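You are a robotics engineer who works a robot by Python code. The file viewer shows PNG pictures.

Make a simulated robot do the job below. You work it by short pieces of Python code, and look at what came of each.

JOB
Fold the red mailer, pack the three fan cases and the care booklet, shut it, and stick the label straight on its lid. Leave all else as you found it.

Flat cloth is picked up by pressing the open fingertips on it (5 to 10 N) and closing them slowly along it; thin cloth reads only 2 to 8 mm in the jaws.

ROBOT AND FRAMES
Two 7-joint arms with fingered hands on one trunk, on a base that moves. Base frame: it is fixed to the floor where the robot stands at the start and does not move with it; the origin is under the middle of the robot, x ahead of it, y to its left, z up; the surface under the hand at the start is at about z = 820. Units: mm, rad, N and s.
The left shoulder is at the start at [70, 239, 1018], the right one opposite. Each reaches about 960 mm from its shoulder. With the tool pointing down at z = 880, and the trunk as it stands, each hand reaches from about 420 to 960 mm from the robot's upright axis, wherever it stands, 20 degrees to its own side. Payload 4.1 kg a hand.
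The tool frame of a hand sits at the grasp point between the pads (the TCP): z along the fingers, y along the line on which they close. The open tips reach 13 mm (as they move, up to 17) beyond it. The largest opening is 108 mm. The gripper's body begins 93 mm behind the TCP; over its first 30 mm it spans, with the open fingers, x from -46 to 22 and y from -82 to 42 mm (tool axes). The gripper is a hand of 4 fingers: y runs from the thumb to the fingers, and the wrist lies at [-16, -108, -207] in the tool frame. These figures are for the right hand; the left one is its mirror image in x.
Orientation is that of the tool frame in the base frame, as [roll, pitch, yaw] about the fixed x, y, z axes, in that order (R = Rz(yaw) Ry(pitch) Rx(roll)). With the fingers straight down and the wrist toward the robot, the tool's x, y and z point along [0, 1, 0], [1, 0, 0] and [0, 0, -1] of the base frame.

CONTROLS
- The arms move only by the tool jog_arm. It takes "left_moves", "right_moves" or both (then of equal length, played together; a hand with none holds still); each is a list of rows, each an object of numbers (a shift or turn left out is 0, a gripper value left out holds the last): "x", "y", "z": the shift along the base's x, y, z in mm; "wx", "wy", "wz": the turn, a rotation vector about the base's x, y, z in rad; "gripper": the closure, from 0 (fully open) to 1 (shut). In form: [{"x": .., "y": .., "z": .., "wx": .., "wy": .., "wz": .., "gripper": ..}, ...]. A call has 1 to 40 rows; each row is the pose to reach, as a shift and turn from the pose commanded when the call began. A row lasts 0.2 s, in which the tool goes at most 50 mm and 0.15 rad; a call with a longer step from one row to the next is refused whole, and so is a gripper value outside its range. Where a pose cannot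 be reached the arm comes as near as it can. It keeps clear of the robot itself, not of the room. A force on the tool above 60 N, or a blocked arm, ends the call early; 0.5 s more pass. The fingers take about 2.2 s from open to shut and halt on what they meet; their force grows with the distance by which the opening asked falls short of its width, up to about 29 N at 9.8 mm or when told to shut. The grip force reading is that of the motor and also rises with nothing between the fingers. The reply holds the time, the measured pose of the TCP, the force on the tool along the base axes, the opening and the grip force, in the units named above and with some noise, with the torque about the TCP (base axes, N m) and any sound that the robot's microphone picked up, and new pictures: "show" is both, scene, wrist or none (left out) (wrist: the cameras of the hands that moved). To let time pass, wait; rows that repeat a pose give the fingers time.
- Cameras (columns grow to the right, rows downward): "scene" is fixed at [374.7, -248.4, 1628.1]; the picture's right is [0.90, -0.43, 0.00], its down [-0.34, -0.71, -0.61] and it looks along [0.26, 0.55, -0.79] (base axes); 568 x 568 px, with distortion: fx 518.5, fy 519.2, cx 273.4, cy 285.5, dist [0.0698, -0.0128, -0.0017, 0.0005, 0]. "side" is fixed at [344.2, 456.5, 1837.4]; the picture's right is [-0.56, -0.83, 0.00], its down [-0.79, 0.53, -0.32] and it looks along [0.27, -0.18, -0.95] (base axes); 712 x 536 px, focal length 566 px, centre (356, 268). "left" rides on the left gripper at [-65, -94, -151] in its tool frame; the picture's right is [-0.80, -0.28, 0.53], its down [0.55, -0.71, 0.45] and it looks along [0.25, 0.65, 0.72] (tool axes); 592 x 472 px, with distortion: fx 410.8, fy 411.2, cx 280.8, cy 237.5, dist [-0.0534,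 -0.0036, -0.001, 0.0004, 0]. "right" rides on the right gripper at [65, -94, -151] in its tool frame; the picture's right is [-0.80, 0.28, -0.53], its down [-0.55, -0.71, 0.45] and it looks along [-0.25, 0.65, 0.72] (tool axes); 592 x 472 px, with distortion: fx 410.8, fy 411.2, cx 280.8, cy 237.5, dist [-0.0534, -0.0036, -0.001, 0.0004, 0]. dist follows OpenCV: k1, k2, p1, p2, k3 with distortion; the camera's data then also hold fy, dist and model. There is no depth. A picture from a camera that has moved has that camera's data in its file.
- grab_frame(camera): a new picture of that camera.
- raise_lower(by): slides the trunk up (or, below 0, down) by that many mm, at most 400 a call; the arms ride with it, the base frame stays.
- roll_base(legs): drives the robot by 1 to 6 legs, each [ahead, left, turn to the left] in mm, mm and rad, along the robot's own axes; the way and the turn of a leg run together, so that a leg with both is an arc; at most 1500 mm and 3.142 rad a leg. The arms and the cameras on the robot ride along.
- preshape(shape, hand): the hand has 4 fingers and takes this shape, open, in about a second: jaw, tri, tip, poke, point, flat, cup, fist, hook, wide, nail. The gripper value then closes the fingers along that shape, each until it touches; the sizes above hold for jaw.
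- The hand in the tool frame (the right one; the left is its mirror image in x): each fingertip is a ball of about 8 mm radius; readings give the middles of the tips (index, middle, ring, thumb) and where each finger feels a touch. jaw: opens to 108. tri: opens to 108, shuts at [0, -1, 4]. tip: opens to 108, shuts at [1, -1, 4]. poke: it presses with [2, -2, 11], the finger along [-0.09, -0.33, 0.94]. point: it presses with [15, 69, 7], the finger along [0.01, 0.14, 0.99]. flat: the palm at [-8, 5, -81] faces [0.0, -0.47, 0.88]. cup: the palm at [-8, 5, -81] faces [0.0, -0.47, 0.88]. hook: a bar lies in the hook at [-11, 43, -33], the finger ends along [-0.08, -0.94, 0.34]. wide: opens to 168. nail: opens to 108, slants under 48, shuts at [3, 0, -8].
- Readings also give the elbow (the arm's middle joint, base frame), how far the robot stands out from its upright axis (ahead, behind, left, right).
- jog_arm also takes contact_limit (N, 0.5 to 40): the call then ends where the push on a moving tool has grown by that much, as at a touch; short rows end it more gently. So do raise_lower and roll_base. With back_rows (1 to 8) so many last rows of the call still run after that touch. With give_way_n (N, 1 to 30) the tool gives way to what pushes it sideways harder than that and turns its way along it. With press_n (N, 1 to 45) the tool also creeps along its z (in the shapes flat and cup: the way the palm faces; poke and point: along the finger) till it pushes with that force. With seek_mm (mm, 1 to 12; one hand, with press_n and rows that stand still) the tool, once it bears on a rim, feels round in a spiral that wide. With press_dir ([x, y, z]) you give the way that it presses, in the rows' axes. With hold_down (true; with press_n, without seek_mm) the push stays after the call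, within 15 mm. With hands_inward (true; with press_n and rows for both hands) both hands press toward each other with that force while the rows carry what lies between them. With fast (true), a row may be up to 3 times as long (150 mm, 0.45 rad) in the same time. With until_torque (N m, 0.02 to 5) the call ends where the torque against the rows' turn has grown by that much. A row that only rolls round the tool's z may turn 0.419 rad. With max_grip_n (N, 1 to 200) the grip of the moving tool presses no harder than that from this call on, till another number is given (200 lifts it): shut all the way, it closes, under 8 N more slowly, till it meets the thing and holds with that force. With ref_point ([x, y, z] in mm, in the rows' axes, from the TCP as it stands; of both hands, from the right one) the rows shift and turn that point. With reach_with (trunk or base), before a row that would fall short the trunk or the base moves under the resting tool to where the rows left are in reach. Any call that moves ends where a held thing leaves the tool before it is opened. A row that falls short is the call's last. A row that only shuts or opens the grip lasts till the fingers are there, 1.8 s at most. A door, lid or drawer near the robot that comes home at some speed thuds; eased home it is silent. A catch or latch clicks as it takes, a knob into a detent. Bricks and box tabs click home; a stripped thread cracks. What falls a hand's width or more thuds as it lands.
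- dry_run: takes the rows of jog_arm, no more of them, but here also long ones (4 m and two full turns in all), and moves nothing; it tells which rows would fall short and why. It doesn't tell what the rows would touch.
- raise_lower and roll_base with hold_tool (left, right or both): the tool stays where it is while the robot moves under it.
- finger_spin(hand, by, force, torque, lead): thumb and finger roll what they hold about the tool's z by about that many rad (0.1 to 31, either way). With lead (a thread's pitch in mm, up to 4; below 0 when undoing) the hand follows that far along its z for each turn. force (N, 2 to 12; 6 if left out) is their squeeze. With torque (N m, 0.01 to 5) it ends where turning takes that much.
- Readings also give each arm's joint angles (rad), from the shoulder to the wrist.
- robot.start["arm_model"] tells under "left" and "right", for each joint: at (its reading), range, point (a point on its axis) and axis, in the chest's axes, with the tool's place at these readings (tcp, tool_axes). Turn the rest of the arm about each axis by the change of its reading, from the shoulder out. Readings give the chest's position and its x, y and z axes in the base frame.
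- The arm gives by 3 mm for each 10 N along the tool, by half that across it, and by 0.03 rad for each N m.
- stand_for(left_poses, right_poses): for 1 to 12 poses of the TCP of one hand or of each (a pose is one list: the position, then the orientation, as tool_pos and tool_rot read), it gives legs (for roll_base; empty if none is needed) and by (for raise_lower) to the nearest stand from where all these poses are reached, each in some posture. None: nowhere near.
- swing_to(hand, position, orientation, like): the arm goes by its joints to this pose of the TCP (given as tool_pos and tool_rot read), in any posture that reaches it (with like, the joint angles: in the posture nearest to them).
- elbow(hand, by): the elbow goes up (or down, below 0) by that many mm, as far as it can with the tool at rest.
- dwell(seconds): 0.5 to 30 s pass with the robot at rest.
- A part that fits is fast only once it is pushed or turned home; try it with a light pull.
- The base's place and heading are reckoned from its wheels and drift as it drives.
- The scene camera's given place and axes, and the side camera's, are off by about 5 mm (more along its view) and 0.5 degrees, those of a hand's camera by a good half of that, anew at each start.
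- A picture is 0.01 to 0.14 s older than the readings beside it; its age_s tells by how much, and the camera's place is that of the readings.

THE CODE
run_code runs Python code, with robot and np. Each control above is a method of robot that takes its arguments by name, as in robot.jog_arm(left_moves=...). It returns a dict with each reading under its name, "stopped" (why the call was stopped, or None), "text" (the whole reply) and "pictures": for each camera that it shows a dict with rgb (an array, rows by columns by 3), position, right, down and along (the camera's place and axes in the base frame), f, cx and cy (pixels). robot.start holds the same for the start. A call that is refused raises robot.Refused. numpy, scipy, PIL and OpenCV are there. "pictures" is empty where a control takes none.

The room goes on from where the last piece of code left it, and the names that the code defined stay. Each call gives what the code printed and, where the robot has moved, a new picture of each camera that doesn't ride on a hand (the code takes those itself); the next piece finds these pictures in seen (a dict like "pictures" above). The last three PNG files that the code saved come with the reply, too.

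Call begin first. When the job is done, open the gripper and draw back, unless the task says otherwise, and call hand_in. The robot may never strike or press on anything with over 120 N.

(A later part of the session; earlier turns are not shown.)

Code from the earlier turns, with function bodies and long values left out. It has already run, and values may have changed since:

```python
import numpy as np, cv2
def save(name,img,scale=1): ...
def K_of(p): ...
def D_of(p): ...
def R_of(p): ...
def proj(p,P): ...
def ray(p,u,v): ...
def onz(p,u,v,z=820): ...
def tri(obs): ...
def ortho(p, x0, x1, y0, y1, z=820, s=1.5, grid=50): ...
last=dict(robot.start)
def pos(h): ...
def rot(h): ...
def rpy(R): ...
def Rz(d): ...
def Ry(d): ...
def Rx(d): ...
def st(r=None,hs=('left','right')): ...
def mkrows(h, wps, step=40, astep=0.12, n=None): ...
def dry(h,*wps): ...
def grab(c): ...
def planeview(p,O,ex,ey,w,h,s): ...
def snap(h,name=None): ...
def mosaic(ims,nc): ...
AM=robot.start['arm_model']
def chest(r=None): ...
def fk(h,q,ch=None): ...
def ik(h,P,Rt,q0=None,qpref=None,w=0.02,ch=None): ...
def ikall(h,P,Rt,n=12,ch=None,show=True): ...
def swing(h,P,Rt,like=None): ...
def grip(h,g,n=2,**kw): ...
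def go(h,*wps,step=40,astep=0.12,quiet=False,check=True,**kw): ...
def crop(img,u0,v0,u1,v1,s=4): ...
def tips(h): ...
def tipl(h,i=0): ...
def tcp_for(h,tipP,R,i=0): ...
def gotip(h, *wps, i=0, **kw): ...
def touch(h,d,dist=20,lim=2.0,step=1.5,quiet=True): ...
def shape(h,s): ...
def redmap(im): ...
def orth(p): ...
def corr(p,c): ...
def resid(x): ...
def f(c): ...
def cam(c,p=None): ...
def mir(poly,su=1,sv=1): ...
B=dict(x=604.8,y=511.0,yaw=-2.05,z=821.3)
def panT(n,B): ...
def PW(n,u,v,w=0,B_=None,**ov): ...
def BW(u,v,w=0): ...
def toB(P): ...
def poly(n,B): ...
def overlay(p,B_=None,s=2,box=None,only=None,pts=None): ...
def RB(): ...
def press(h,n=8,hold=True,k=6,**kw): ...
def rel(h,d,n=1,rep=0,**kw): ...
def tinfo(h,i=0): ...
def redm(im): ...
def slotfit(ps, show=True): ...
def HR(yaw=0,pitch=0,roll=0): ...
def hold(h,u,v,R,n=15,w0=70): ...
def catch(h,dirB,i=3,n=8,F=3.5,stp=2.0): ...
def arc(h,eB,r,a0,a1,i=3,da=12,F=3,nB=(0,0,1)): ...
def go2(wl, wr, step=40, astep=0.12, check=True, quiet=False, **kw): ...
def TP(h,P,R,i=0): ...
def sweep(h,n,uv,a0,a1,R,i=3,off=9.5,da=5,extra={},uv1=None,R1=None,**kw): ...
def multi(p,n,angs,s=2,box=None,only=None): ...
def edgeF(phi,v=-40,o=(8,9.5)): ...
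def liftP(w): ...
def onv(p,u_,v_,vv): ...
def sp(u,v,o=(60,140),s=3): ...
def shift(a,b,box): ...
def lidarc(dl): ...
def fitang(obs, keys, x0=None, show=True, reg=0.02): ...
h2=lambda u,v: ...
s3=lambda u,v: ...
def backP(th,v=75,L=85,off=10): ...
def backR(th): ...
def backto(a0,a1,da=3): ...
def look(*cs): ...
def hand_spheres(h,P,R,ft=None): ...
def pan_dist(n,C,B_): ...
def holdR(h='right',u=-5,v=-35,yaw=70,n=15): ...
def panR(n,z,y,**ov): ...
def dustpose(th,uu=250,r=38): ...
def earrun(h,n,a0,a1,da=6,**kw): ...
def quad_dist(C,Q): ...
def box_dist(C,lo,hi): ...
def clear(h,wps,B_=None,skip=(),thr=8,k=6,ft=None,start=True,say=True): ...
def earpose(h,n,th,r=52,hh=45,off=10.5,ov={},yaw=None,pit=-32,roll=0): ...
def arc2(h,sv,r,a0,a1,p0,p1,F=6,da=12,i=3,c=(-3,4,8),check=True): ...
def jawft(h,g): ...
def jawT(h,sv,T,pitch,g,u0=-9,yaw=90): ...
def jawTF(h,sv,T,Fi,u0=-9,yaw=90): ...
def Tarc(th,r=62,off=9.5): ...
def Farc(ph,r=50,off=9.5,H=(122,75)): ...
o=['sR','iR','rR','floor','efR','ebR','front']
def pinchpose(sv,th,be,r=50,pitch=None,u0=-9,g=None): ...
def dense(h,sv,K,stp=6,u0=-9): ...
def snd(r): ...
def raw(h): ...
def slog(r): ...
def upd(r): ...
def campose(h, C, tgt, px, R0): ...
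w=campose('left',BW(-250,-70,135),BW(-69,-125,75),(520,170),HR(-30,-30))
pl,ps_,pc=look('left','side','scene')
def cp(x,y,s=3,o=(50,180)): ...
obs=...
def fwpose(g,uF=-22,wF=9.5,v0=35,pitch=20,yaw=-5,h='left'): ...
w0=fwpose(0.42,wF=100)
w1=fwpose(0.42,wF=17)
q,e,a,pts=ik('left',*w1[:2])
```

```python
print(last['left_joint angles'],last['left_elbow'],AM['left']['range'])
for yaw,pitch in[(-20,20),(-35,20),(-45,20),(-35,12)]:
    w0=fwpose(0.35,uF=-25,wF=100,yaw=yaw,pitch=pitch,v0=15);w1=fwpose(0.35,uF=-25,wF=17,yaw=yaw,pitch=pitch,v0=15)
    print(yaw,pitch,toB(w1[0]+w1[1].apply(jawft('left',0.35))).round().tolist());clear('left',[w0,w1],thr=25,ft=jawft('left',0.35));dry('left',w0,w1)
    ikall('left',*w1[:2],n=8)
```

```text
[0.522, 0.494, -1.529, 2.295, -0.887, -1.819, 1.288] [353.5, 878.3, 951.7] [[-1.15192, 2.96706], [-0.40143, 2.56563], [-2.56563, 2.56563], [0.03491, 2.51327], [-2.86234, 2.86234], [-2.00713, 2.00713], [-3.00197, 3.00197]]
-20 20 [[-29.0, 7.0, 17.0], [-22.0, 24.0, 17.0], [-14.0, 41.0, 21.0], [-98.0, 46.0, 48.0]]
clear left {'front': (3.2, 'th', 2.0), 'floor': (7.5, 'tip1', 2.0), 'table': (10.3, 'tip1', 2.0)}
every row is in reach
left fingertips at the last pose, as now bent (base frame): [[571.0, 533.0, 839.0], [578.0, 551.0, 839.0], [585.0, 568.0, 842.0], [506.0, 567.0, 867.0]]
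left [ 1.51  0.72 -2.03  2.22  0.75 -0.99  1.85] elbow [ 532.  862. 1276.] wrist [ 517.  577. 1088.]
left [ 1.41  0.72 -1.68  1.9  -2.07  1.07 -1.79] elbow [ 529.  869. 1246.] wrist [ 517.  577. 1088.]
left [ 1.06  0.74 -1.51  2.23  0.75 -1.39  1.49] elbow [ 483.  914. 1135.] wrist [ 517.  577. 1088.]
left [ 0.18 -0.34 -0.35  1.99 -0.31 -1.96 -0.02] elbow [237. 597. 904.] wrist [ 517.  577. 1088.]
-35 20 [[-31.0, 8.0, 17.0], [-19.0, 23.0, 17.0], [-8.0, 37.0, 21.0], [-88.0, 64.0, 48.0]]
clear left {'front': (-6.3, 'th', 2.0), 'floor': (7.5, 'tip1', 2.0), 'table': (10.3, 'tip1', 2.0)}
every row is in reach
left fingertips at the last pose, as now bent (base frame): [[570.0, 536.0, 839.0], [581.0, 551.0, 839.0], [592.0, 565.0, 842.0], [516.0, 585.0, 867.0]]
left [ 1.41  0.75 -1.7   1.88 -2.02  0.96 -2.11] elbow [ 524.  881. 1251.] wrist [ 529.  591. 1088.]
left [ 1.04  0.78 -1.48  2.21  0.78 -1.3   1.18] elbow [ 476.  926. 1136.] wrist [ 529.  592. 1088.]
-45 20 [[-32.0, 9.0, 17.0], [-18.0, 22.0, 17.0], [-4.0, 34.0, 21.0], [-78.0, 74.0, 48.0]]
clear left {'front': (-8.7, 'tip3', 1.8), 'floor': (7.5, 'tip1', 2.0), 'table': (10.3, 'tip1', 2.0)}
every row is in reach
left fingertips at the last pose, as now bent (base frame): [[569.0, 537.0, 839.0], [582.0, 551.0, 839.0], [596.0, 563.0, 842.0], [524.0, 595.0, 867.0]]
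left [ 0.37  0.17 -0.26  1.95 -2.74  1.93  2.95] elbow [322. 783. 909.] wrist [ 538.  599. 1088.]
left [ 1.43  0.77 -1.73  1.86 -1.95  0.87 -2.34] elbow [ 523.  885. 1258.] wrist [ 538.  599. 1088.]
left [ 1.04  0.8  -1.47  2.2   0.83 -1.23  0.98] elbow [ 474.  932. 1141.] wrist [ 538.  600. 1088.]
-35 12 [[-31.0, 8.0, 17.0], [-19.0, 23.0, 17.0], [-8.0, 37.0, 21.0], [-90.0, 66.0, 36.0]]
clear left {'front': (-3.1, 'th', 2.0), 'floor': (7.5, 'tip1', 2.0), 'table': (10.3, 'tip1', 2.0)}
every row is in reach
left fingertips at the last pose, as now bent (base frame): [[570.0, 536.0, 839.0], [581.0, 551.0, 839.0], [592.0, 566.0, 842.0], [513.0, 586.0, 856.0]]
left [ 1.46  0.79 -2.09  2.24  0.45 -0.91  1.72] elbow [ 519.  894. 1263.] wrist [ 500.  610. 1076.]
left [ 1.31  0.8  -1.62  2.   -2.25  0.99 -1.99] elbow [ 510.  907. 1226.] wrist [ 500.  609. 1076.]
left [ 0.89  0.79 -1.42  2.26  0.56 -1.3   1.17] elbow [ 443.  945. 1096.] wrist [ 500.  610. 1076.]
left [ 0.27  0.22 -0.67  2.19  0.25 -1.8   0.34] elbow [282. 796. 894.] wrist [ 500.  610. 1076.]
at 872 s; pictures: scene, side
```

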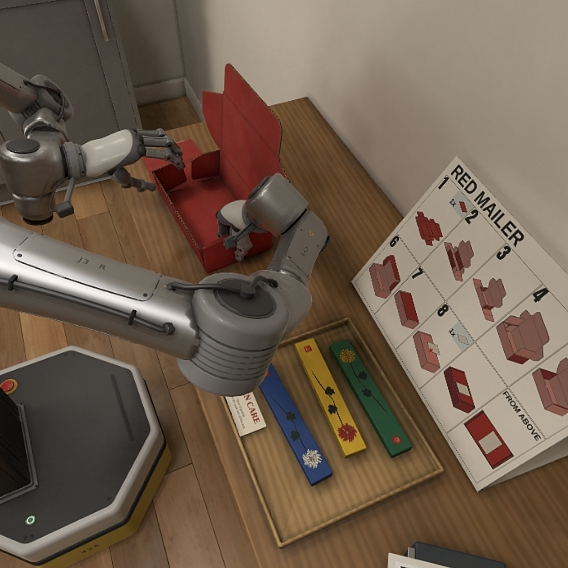

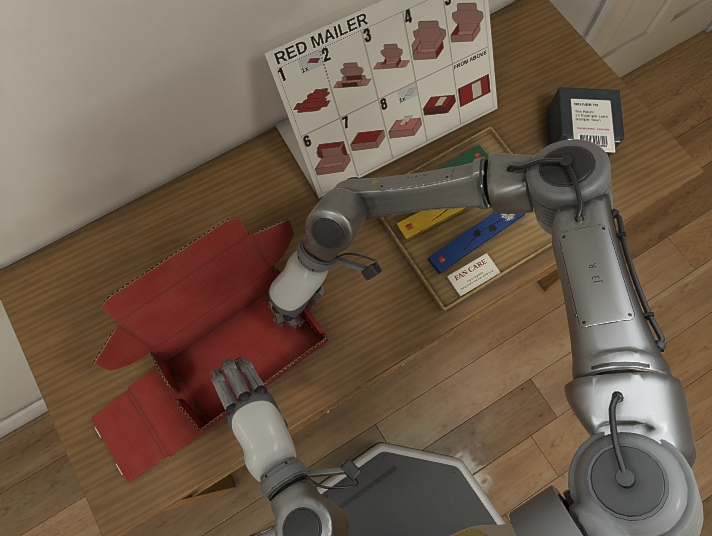

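```python
r=upd(robot.elbow(hand='left',by=140));print(r['left_elbow'],r['left_joint angles'])
g0=0.33
w0=fwpose(g0,uF=-26,wF=100,yaw=-20,pitch=17,v0=20);w1=fwpose(g0,uF=-26,wF=17,yaw=-20,pitch=17,v0=20)
clear('left',[w0,w1],thr=25,ft=jawft('left',g0))
go('left',w0,step=25,quiet=True);print(last['left_elbow'],last['left_joint angles'])
go('left',w1,step=12,quiet=True);tinfo('left',3)
touch('left',[0,0,-1],12,lim=3);r=press('left',14);print(toB(tips('left')).round(0).tolist(),r['left_wrist_force'],last['left_touch'])
pl,pr,ps_=look('left','right','side')
save('a.png',np.hstack([overlay(pl,s=1.5,only=o),overlay(pr,s=1.5,only=o)]))
```

```text
[420.1, 868.5, 1006.7] [0.764, 0.52, -1.758, 2.316, -0.756, -2.014, 1.515]
clear left {'front': (6.3, 'th', 2.0), 'floor': (7.5, 'tip1', 2.0), 'table': (10.3, 'tip1', 2.0)}
[445.8, 904.9, 1057.3] [0.813, 0.635, -1.044, 2.372, 0.754, -1.815, 1.295]
left tip [-101.7   53.7   43.9] F [-0.3 -0.3 -0.4] touch None  []
[[-29.0, 13.0, 9.0], [-21.0, 30.0, 9.0], [-14.0, 46.0, 13.0], [-102.0, 53.0, 34.0]] [-0.5, 0.4, 14.6] [[-10.9, 44.8, 12.9], [14.0, 44.1, 12.8], None, None]
at 882 s; pictures: scene, side, a.png
```

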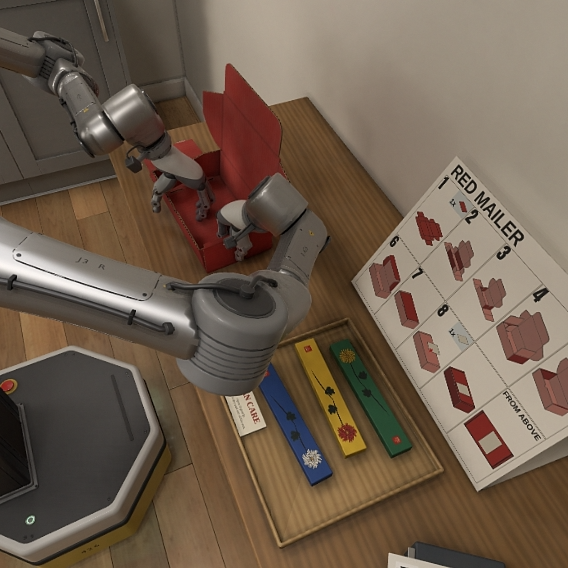

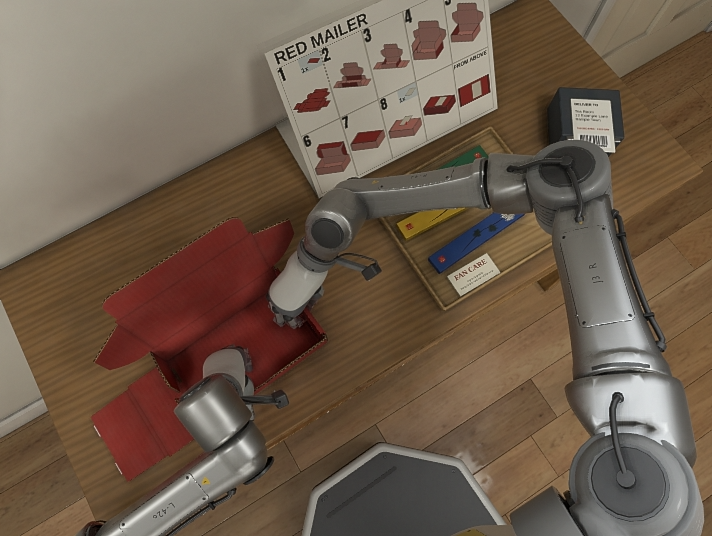

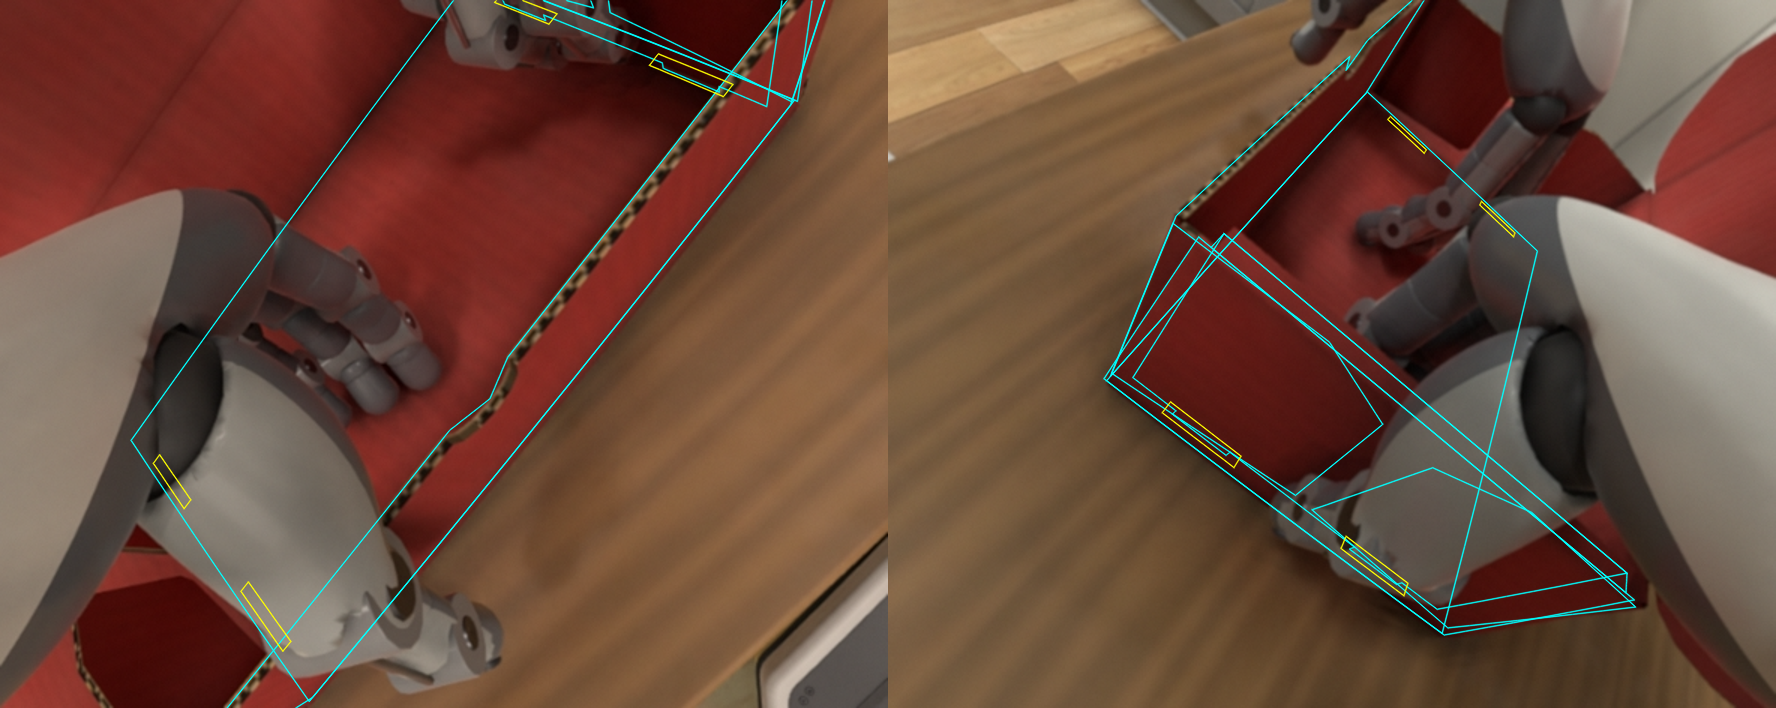

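```python
rel('left',[0,0,8],n=2)
g1=0.46
go('left',*[fwpose(g1,uF=-26,wF=15,yaw=-20,pitch=17,v0=20)]*3,step=5,quiet=True);tinfo('left',3)
touch('left',[0,0,-1],10,lim=3);r=press('left',16);print(toB(tips('left')).round(0).tolist(),r['left_wrist_force'],last['left_touch'])
# open the right pinch
go('right',(BW(-5,-123,22),HR(90,0),0.85),(BW(-5,-118,23),HR(90,0),0.75),(BW(-5,-113,25),HR(90,-2),0.65),(BW(-5,-113,25),HR(90,-2),0.65),step=4,quiet=True);tinfo('right',1);raw('right')
pr0,=look('right')
def closeL(dg):
    global g1
    g1+=dg;d=rot('left').apply([0,53.5*dg,0])
    rows=[dict(x=float(d[0]*t),y=float(d[1]*t),z=float(d[2]*t),gripper=float(g1-dg+dg*t)) for t in(.34,.67,1,1)]
    upd(robot.jog_arm(left_moves=rows));press('left',16,k=4);print(toB(tips('left')).round(0).tolist(),last['left_wrist_force'],last['left_touch'],last['left_finger_force'])
closeL(0.05)
pl,pr,ps_=look('left','right','side')
save('a.png',np.hstack([crop(p['rgb'],100,80,420,330,3) for p in(pr0,pr)]));save('b.png',overlay(pl,{**B,'front':90},s=2,only=['front','floor']))
```

```text
left tip [-80.8  43.4  33.9] F [0.1 1.3 0.9] touch [None, None, None, [3.2, -31.8, -36.2]]  []
[[-28.0, 13.0, 12.0], [-20.0, 30.0, 11.0], [-12.0, 47.0, 14.0], [-88.0, 48.0, 32.0]] [-1.9, 2.9, 16.6] [[-11.7, 35.5, 12.8], [13.5, 35.1, 12.5], None, [4.3, -37.0, -39.5]]
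right tip [  5.7 -84.6  23. ] F [0.2 0.5 0.6] touch [[9.4, 19.6, 8.3], None, None, None]  []
  TCP [  -4.3 -112.3   26.2] ft [[10.2, 26.7, 4.8], [-9.9, 27.7, 3.9], [-28.1, 28.1, 0.0], [-1.9, -28.3, 3.1]] gap 38.4 gf 0.0
[[-29.0, 14.0, 11.0], [-21.0, 30.0, 10.0], [-19.0, 47.0, 15.0], [-78.0, 43.0, 27.0]] [5.0, -0.2, 16.7] [[-8.4, 29.1, 12.1], [13.9, 27.6, 12.7], None, [2.8, -33.0, -44.0]] 0.9
at 893 s; pictures: scene, side, a.png, b.png
```

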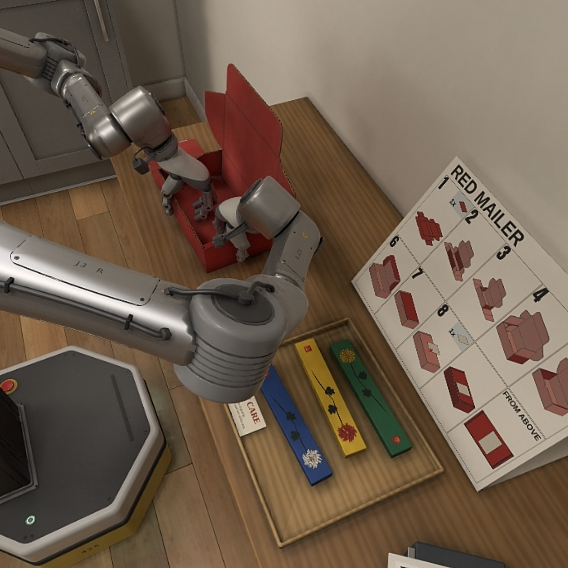

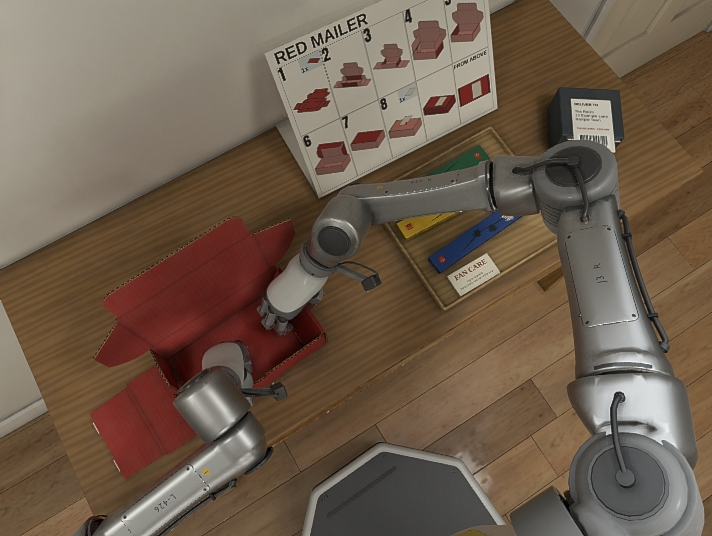

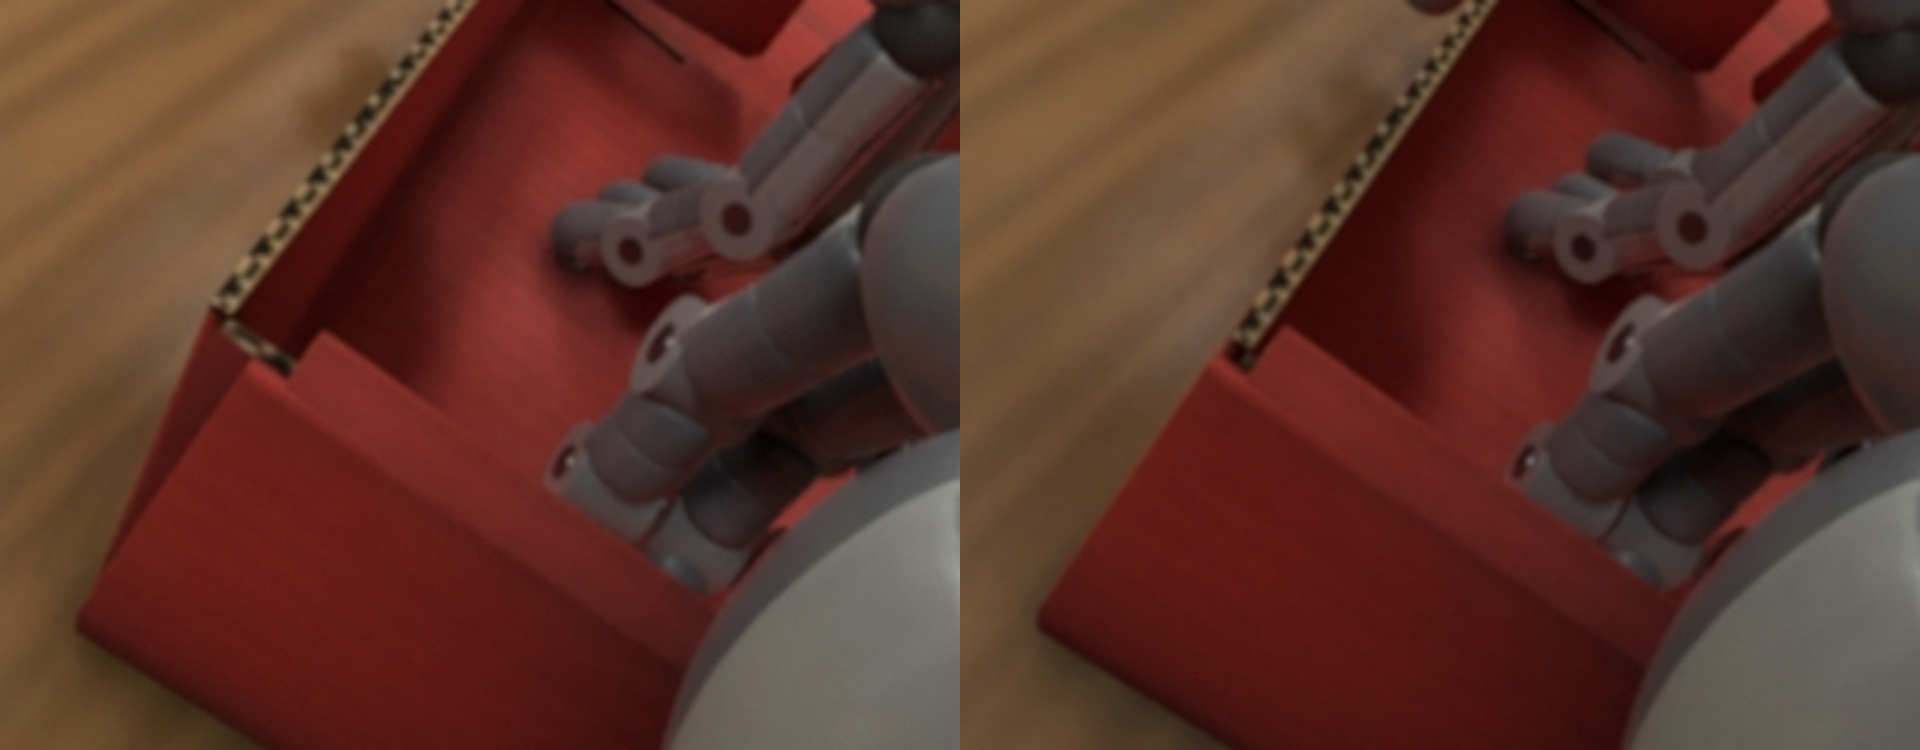

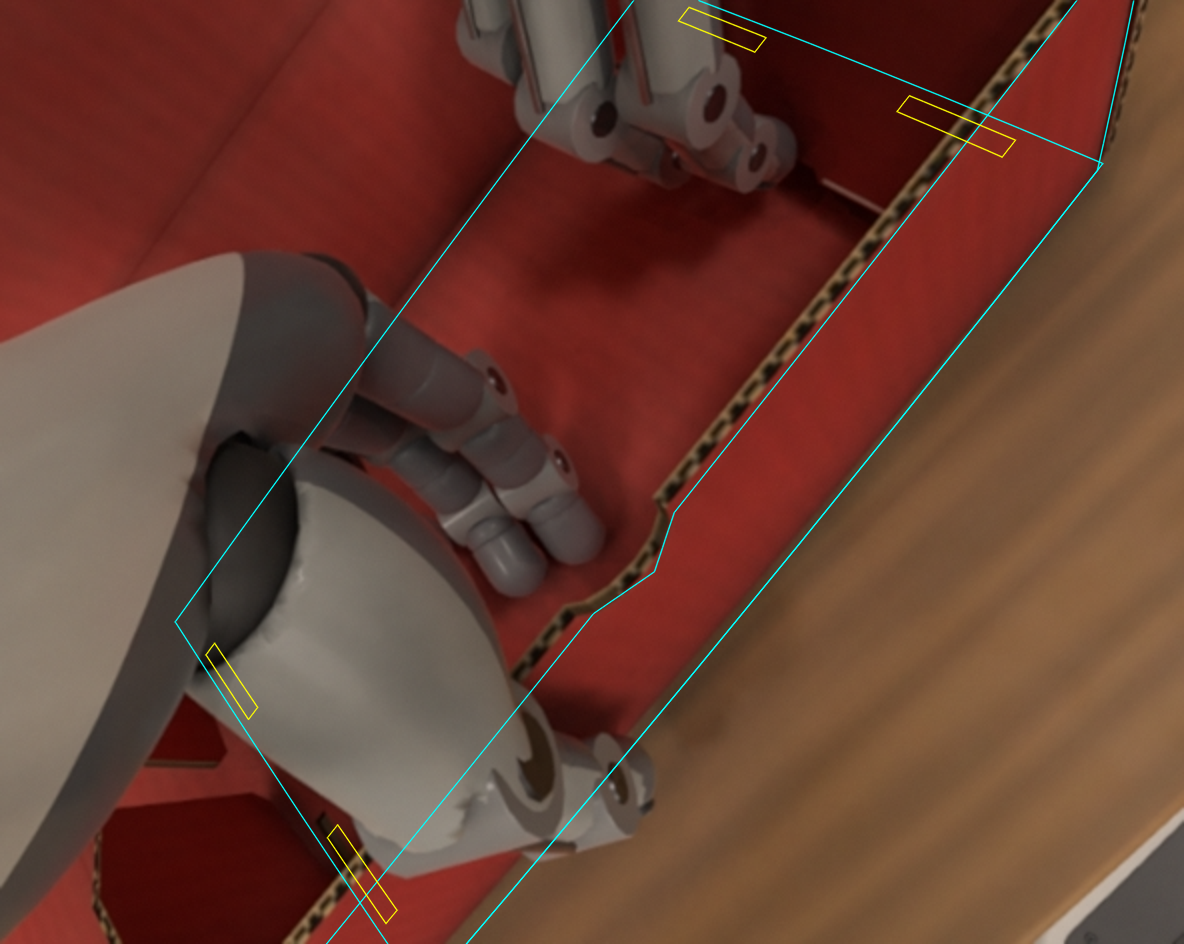

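```python
B.update(front=90,x=606.5,yaw=2.3)
R=HR(90,-12)
go('right',(BW(-5,-116,23),R,0.72),(BW(-5,-120,22),R,0.8),(BW(-5,-123,22),R,0.86),(BW(-5,-125.5,22),R,0.92),(BW(-5,-125.5,22),R,1.0),(BW(-5,-125.5,22),R,1.0),quiet=True)
grip('right',1.0,n=3);tinfo('right',1);raw('right')
ims=[];im2=[];p,q=look('left','right');ims.append(crop(p['rgb'],360,0,560,140,4));im2.append(crop(q['rgb'],130,130,330,270,4))
for pt in(2,12):
    go('right',*[(BW(-5,-125.5,21),HR(90,pt))]*2,astep=0.04,quiet=True);tinfo('right',1);raw('right');print(last['right_torque'])
    p,q=look('left','right');ims.append(crop(p['rgb'],360,0,560,140,4))
save('a.png',mosaic(ims+im2,2))
```

```text
right tip [   2.9 -115.1   21.2] F [ 1.   0.1 -0.3] touch [[8.5, 6.9, 1.2], [-9.0, 6.7, 1.9], [-27.0, 7.4, -1.2], [1.0, -1.1, 1.5]]  []
  TCP [  -5.7 -127.4   21.3] ft [[7.6, 11.8, 2.7], [-8.6, 12.0, 2.7], [-26.8, 12.8, 0.4], [1.3, -8.3, 0.1]] gap 11.9 gf 29.5
right tip [   3.9 -113.8   21.5] F [-1.9  1.   1.5] touch [[8.3, 6.1, 3.0], [-8.6, 5.5, 0.7], [-26.8, 5.2, 0.0], [1.4, -2.9, 1.4]]  []
  TCP [  -5.2 -124.9   22.7] ft [[8.3, 10.9, 3.8], [-9.1, 11.1, 0.8], [-27.0, 11.2, 0.0], [1.3, -8.7, 1.1]] gap 11.5 gf 28.3
[0.08, 0.03, 0.07]
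right tip [   2.8 -113.8   19. ] F [-3.3  2.5  3.2] touch [[8.3, 5.1, 4.2], [-6.0, 5.7, 4.6], [-26.2, 3.7, 1.0], [0.8, -4.8, 1.7]]  []
  TCP [  -6.2 -123.1   21.5] ft [[9.2, 9.8, 3.0], [-9.0, 9.7, 0.6], [-26.8, 9.5, -0.5], [1.0, -11.1, 2.5]] gap 11.0 gf 28.6
[0.24, 0.07, -0.02]
at 902 s; pictures: scene, side, a.png
```

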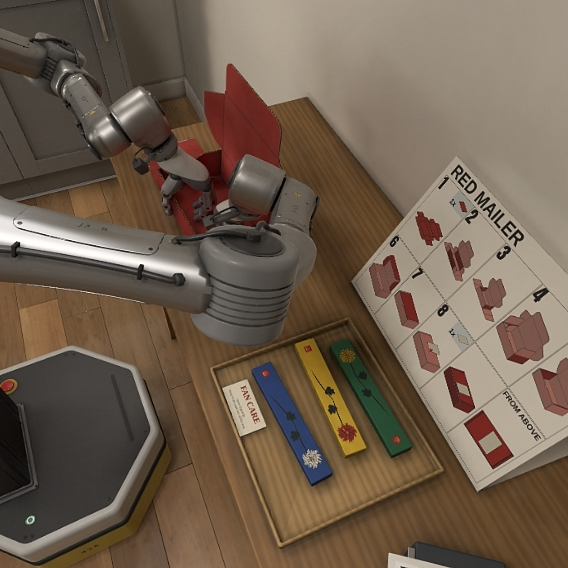

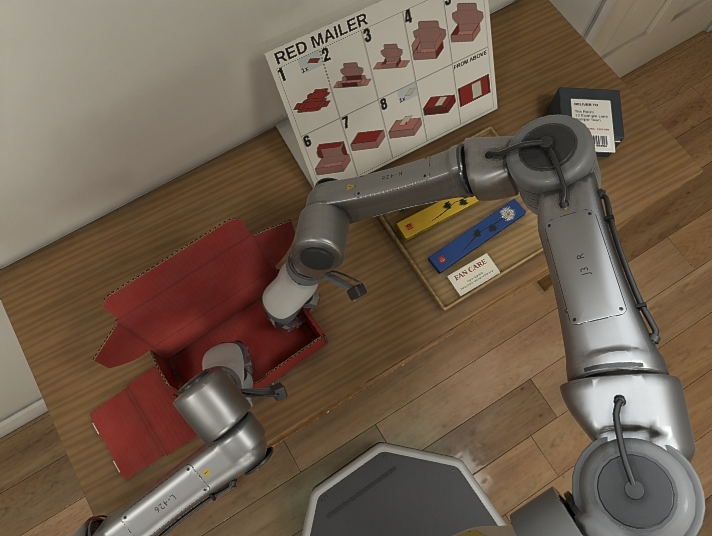

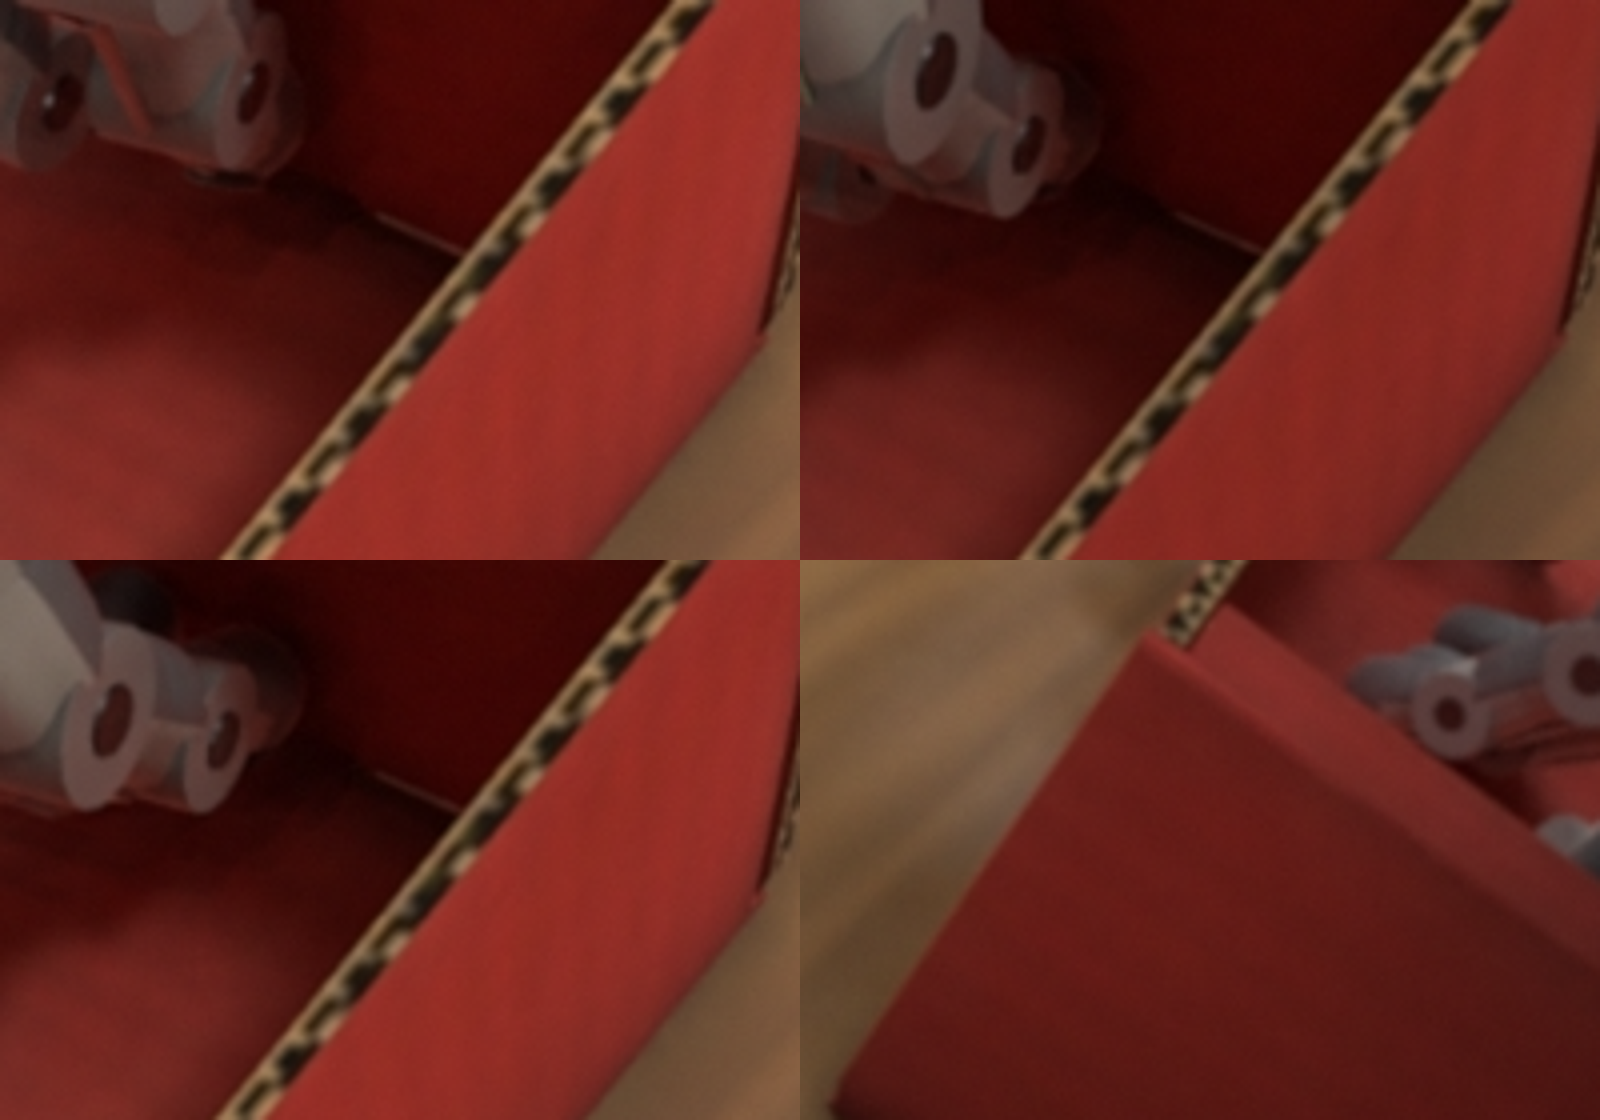

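```python
go('right',(BW(-5,-125,21),HR(90,0)),astep=0.05,quiet=True,max_grip_n=12);grip('right',1.0,n=2,max_grip_n=12);tinfo('right',1);raw('right')
go('left',(pos('left')+[-2,0,6],None,0.4),(pos('left')+[-4,0,8],None,0.33),step=5,quiet=True)
wl=[(pos('left')+[0,0,90],None),(BW(-90,50,130),HR(-45,-5))]
clear('left',wl,skip=('floor',));go('left',*wl,step=20,quiet=True)
shape('left','point')
R=HR(-48,-5)
w=[TP('left',BW(-50,-90,115),R),TP('left',BW(-50,-122,100),R),TP('left',BW(-50,-122,84),R)]
clear('left',w,thr=20);dry('left',*w)
pr,=look('right');save('a.png',pr['rgb'],1.5)
```

```text
right tip [   4.6 -113.8   20.9] F [-5.1  3.6  3.4] touch [[7.9, 5.1, 2.9], [-10.1, 6.5, 0.8], [-27.3, 5.9, 0.8], [1.1, -3.2, 0.8]]  []
  TCP [  -5.5 -125.6   21.6] ft [[9.3, 13.2, 2.6], [-10.2, 11.7, 0.5], [-27.0, 12.7, 1.0], [0.8, -8.6, 0.5]] gap 15.0 gf 11.7
clear left {'front': (7.2, 'th', 0.0), 'table': (1.6, 'tip1', 0.0)}
clear left {'other': (0.1, 'f0', 3.0), 'sR': (1.9, 'tip0', 3.0), 'rR': (0.5, 'tip0', 3.0), 'iR': (0.5, 'tip0', 3.0), 'front': (14.7, 'tip0', 3.0), 'efR': (5.4, 'tip0', 3.0)}
every row is in reach
left fingertips at the last pose, as now bent (base frame): [[562.0, 403.0, 906.0], [524.0, 479.0, 960.0], [533.0, 492.0, 966.0], [539.0, 432.0, 932.0]]
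at 911 s; pictures: scene, side, a.png
```

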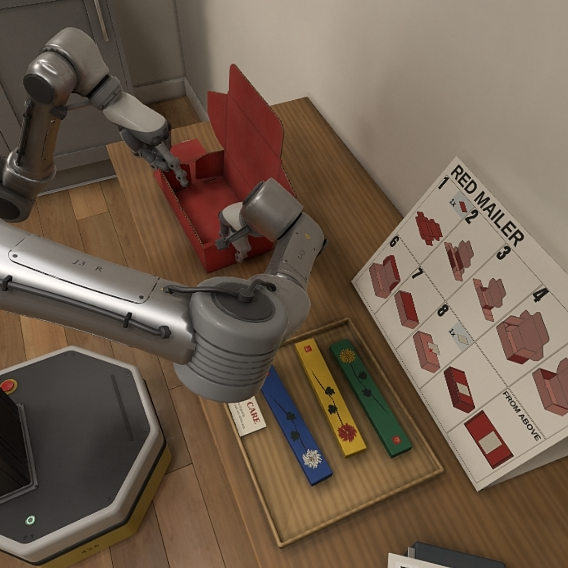

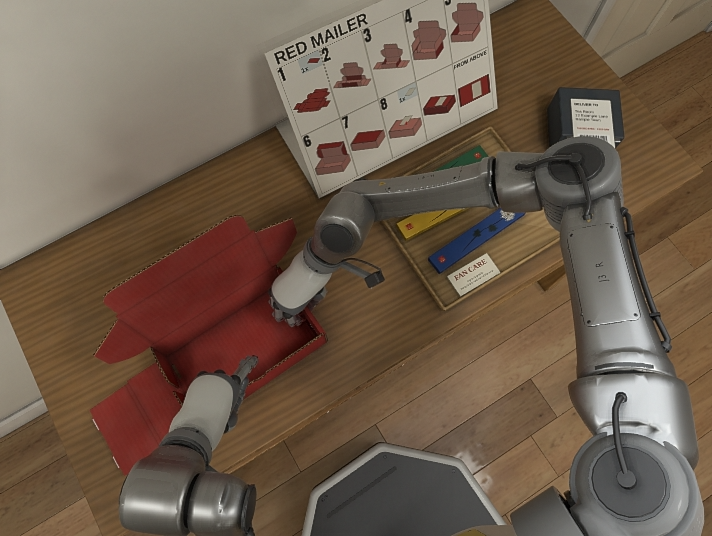

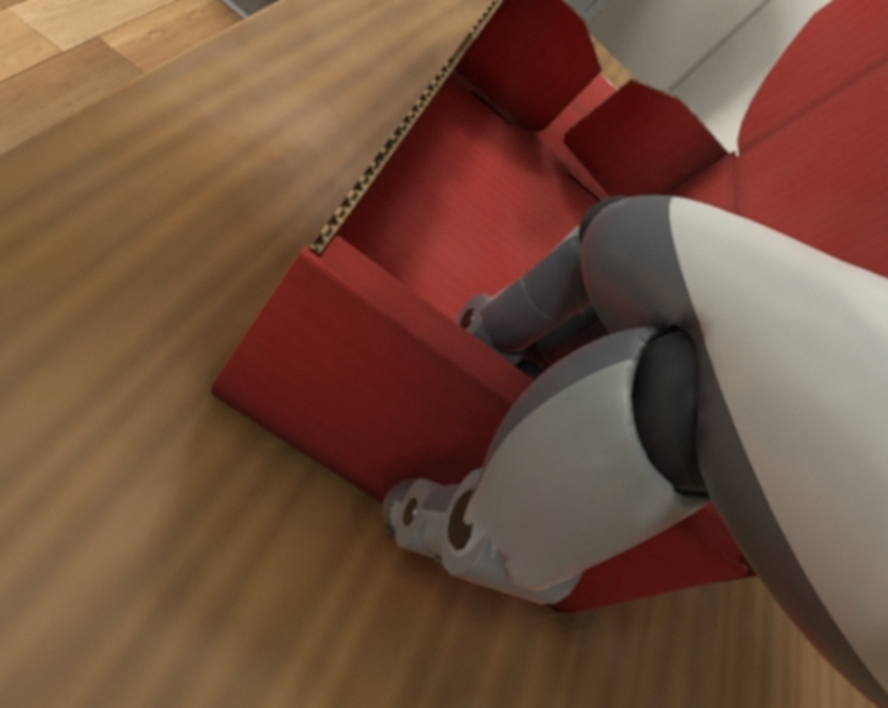

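```python
for C,px in[((-35,40,165),(470,250)),((-30,30,170),(480,330))]:
    w=campose('left',BW(*C),BW(-25,-122,3),px,HR(-80,-20));print(toB(w[0]).round(),np.degrees(rpy(w[1])).round());res=clear('left',[w],thr=20,start=False);dry('left',w)
w=campose('left',BW(-50,90,190),BW(-25,-122,3),(470,300),HR(-80,-20));print(toB(w[0]).round(),np.degrees(rpy(w[1])).round());res=clear('left',[w],thr=20);dry('left',w)
```

```text
[ 54. -82.  51.] [162.  -1.  13.]
clear left {'back': (7.5, 'f2', 0.0), 'lid': (-17.3, 'palm', 0.0), 'tuck': (-2.4, 'wrist', 1.0), 'dL': (6.4, 'wrist', 1.0), 'ebR': (12.8, 'tip0', 1.0), 'dR': (15.3, 'palm', 1.0), 'sR': (10.4, 'f0', 0.0), 'rR': (10.4, 'f0', 0.0), 'iR': (11.2, 'tip3', 0.0), 'other': (-17.2, 'th', 0.0)}
every row is in reach
left fingertips at the last pose, as now bent (base frame): [[663.0, 381.0, 893.0], [669.0, 475.0, 928.0], [683.0, 483.0, 933.0], [658.0, 423.0, 910.0]]
[  46. -109.   66.] [156.   4.   9.]
clear left {'back': (19.6, 'f2', 1.0), 'lid': (-13.2, 'wrist', 1.0), 'tuck': (-12.7, 'wrist', 0.0), 'dL': (3.1, 'wrist', 1.0), 'dR': (-0.9, 'palm', 1.0), 'other': (-22.1, 'th', 1.0)}
every row is in reach
left fingertips at the last pose, as now bent (base frame): [[653.0, 357.0, 916.0], [666.0, 453.0, 940.0], [681.0, 461.0, 943.0], [651.0, 400.0, 928.0]]
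[ 38. -49.  97.] [153.   1.  12.]
clear left {'other': (-23.6, 'tip0', 1.0), 'lid': (4.5, 'palm', 1.0), 'tuck': (18.5, 'palm', 1.0), 'dL': (13.4, 'wrist', 1.0)}
every row is in reach
left fingertips at the last pose, as now bent (base frame): [[645.0, 417.0, 950.0], [651.0, 515.0, 970.0], [666.0, 524.0, 974.0], [640.0, 461.0, 960.0]]
at 911 s; pictures: scene, side
```

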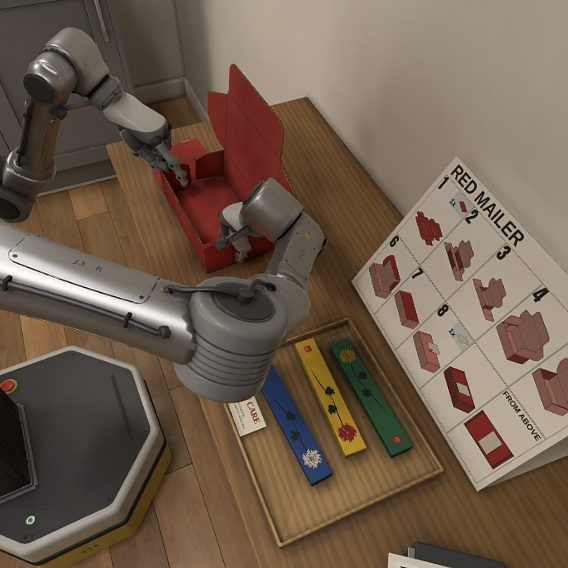

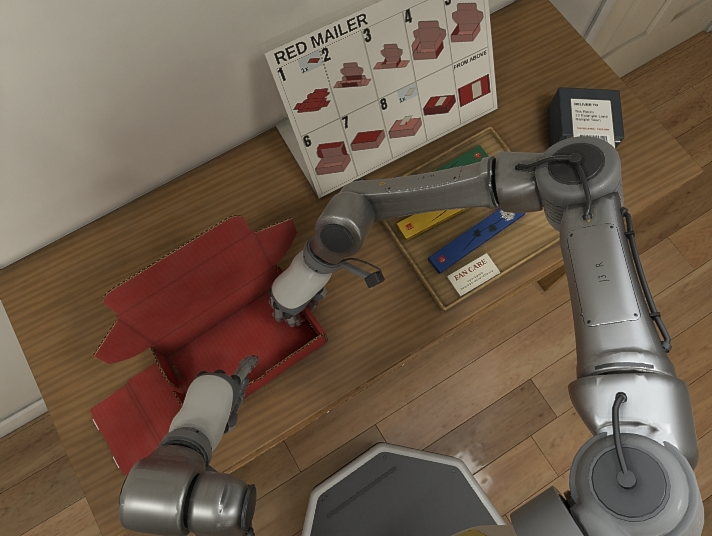

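```python
w=[(BW(-30,70,110),HR(-70,-5)),(BW(5,70,75),HR(-85,-5))]
res=clear('left',w,thr=20)
go('left',*w,step=20,quiet=True)
pl0,=look('left')
grip('right',1.0,n=4,max_grip_n=200);tinfo('right',1);raw('right')
pl,=look('left')
c=proj(pl,BW(0,-122,10))[0].astype(int);print(c)
bx=(max(0,c[0]-120),max(0,c[1]-80),max(0,c[0]-120)+240,max(0,c[1]-80)+160)
g=lambda im:(255*(im/255.)**0.6).astype(np.uint8)
save('a.png',np.hstack([g(crop(p['rgb'],*bx,4)) for p in(pl0,pl)]));save('b.png',overlay(pl,s=1.5,only=o))
```

```text
clear left {}
right tip [   6.2 -116.5   18.9] F [-0.  -1.2  4. ] touch [[8.5, 6.6, 4.4], [-10.0, 4.6, 2.1], [-27.4, 6.1, 0.0], [0.8, -4.7, 1.9]]  []
  TCP [  -3.9 -126.1   20.9] ft [[9.2, 11.2, 4.4], [-10.1, 9.6, 1.9], [-29.1, 9.8, -0.6], [0.9, -9.4, 2.1]] gap 9.7 gf 28.8
[292 159]
at 915 s; pictures: scene, side, a.png, b.png
```

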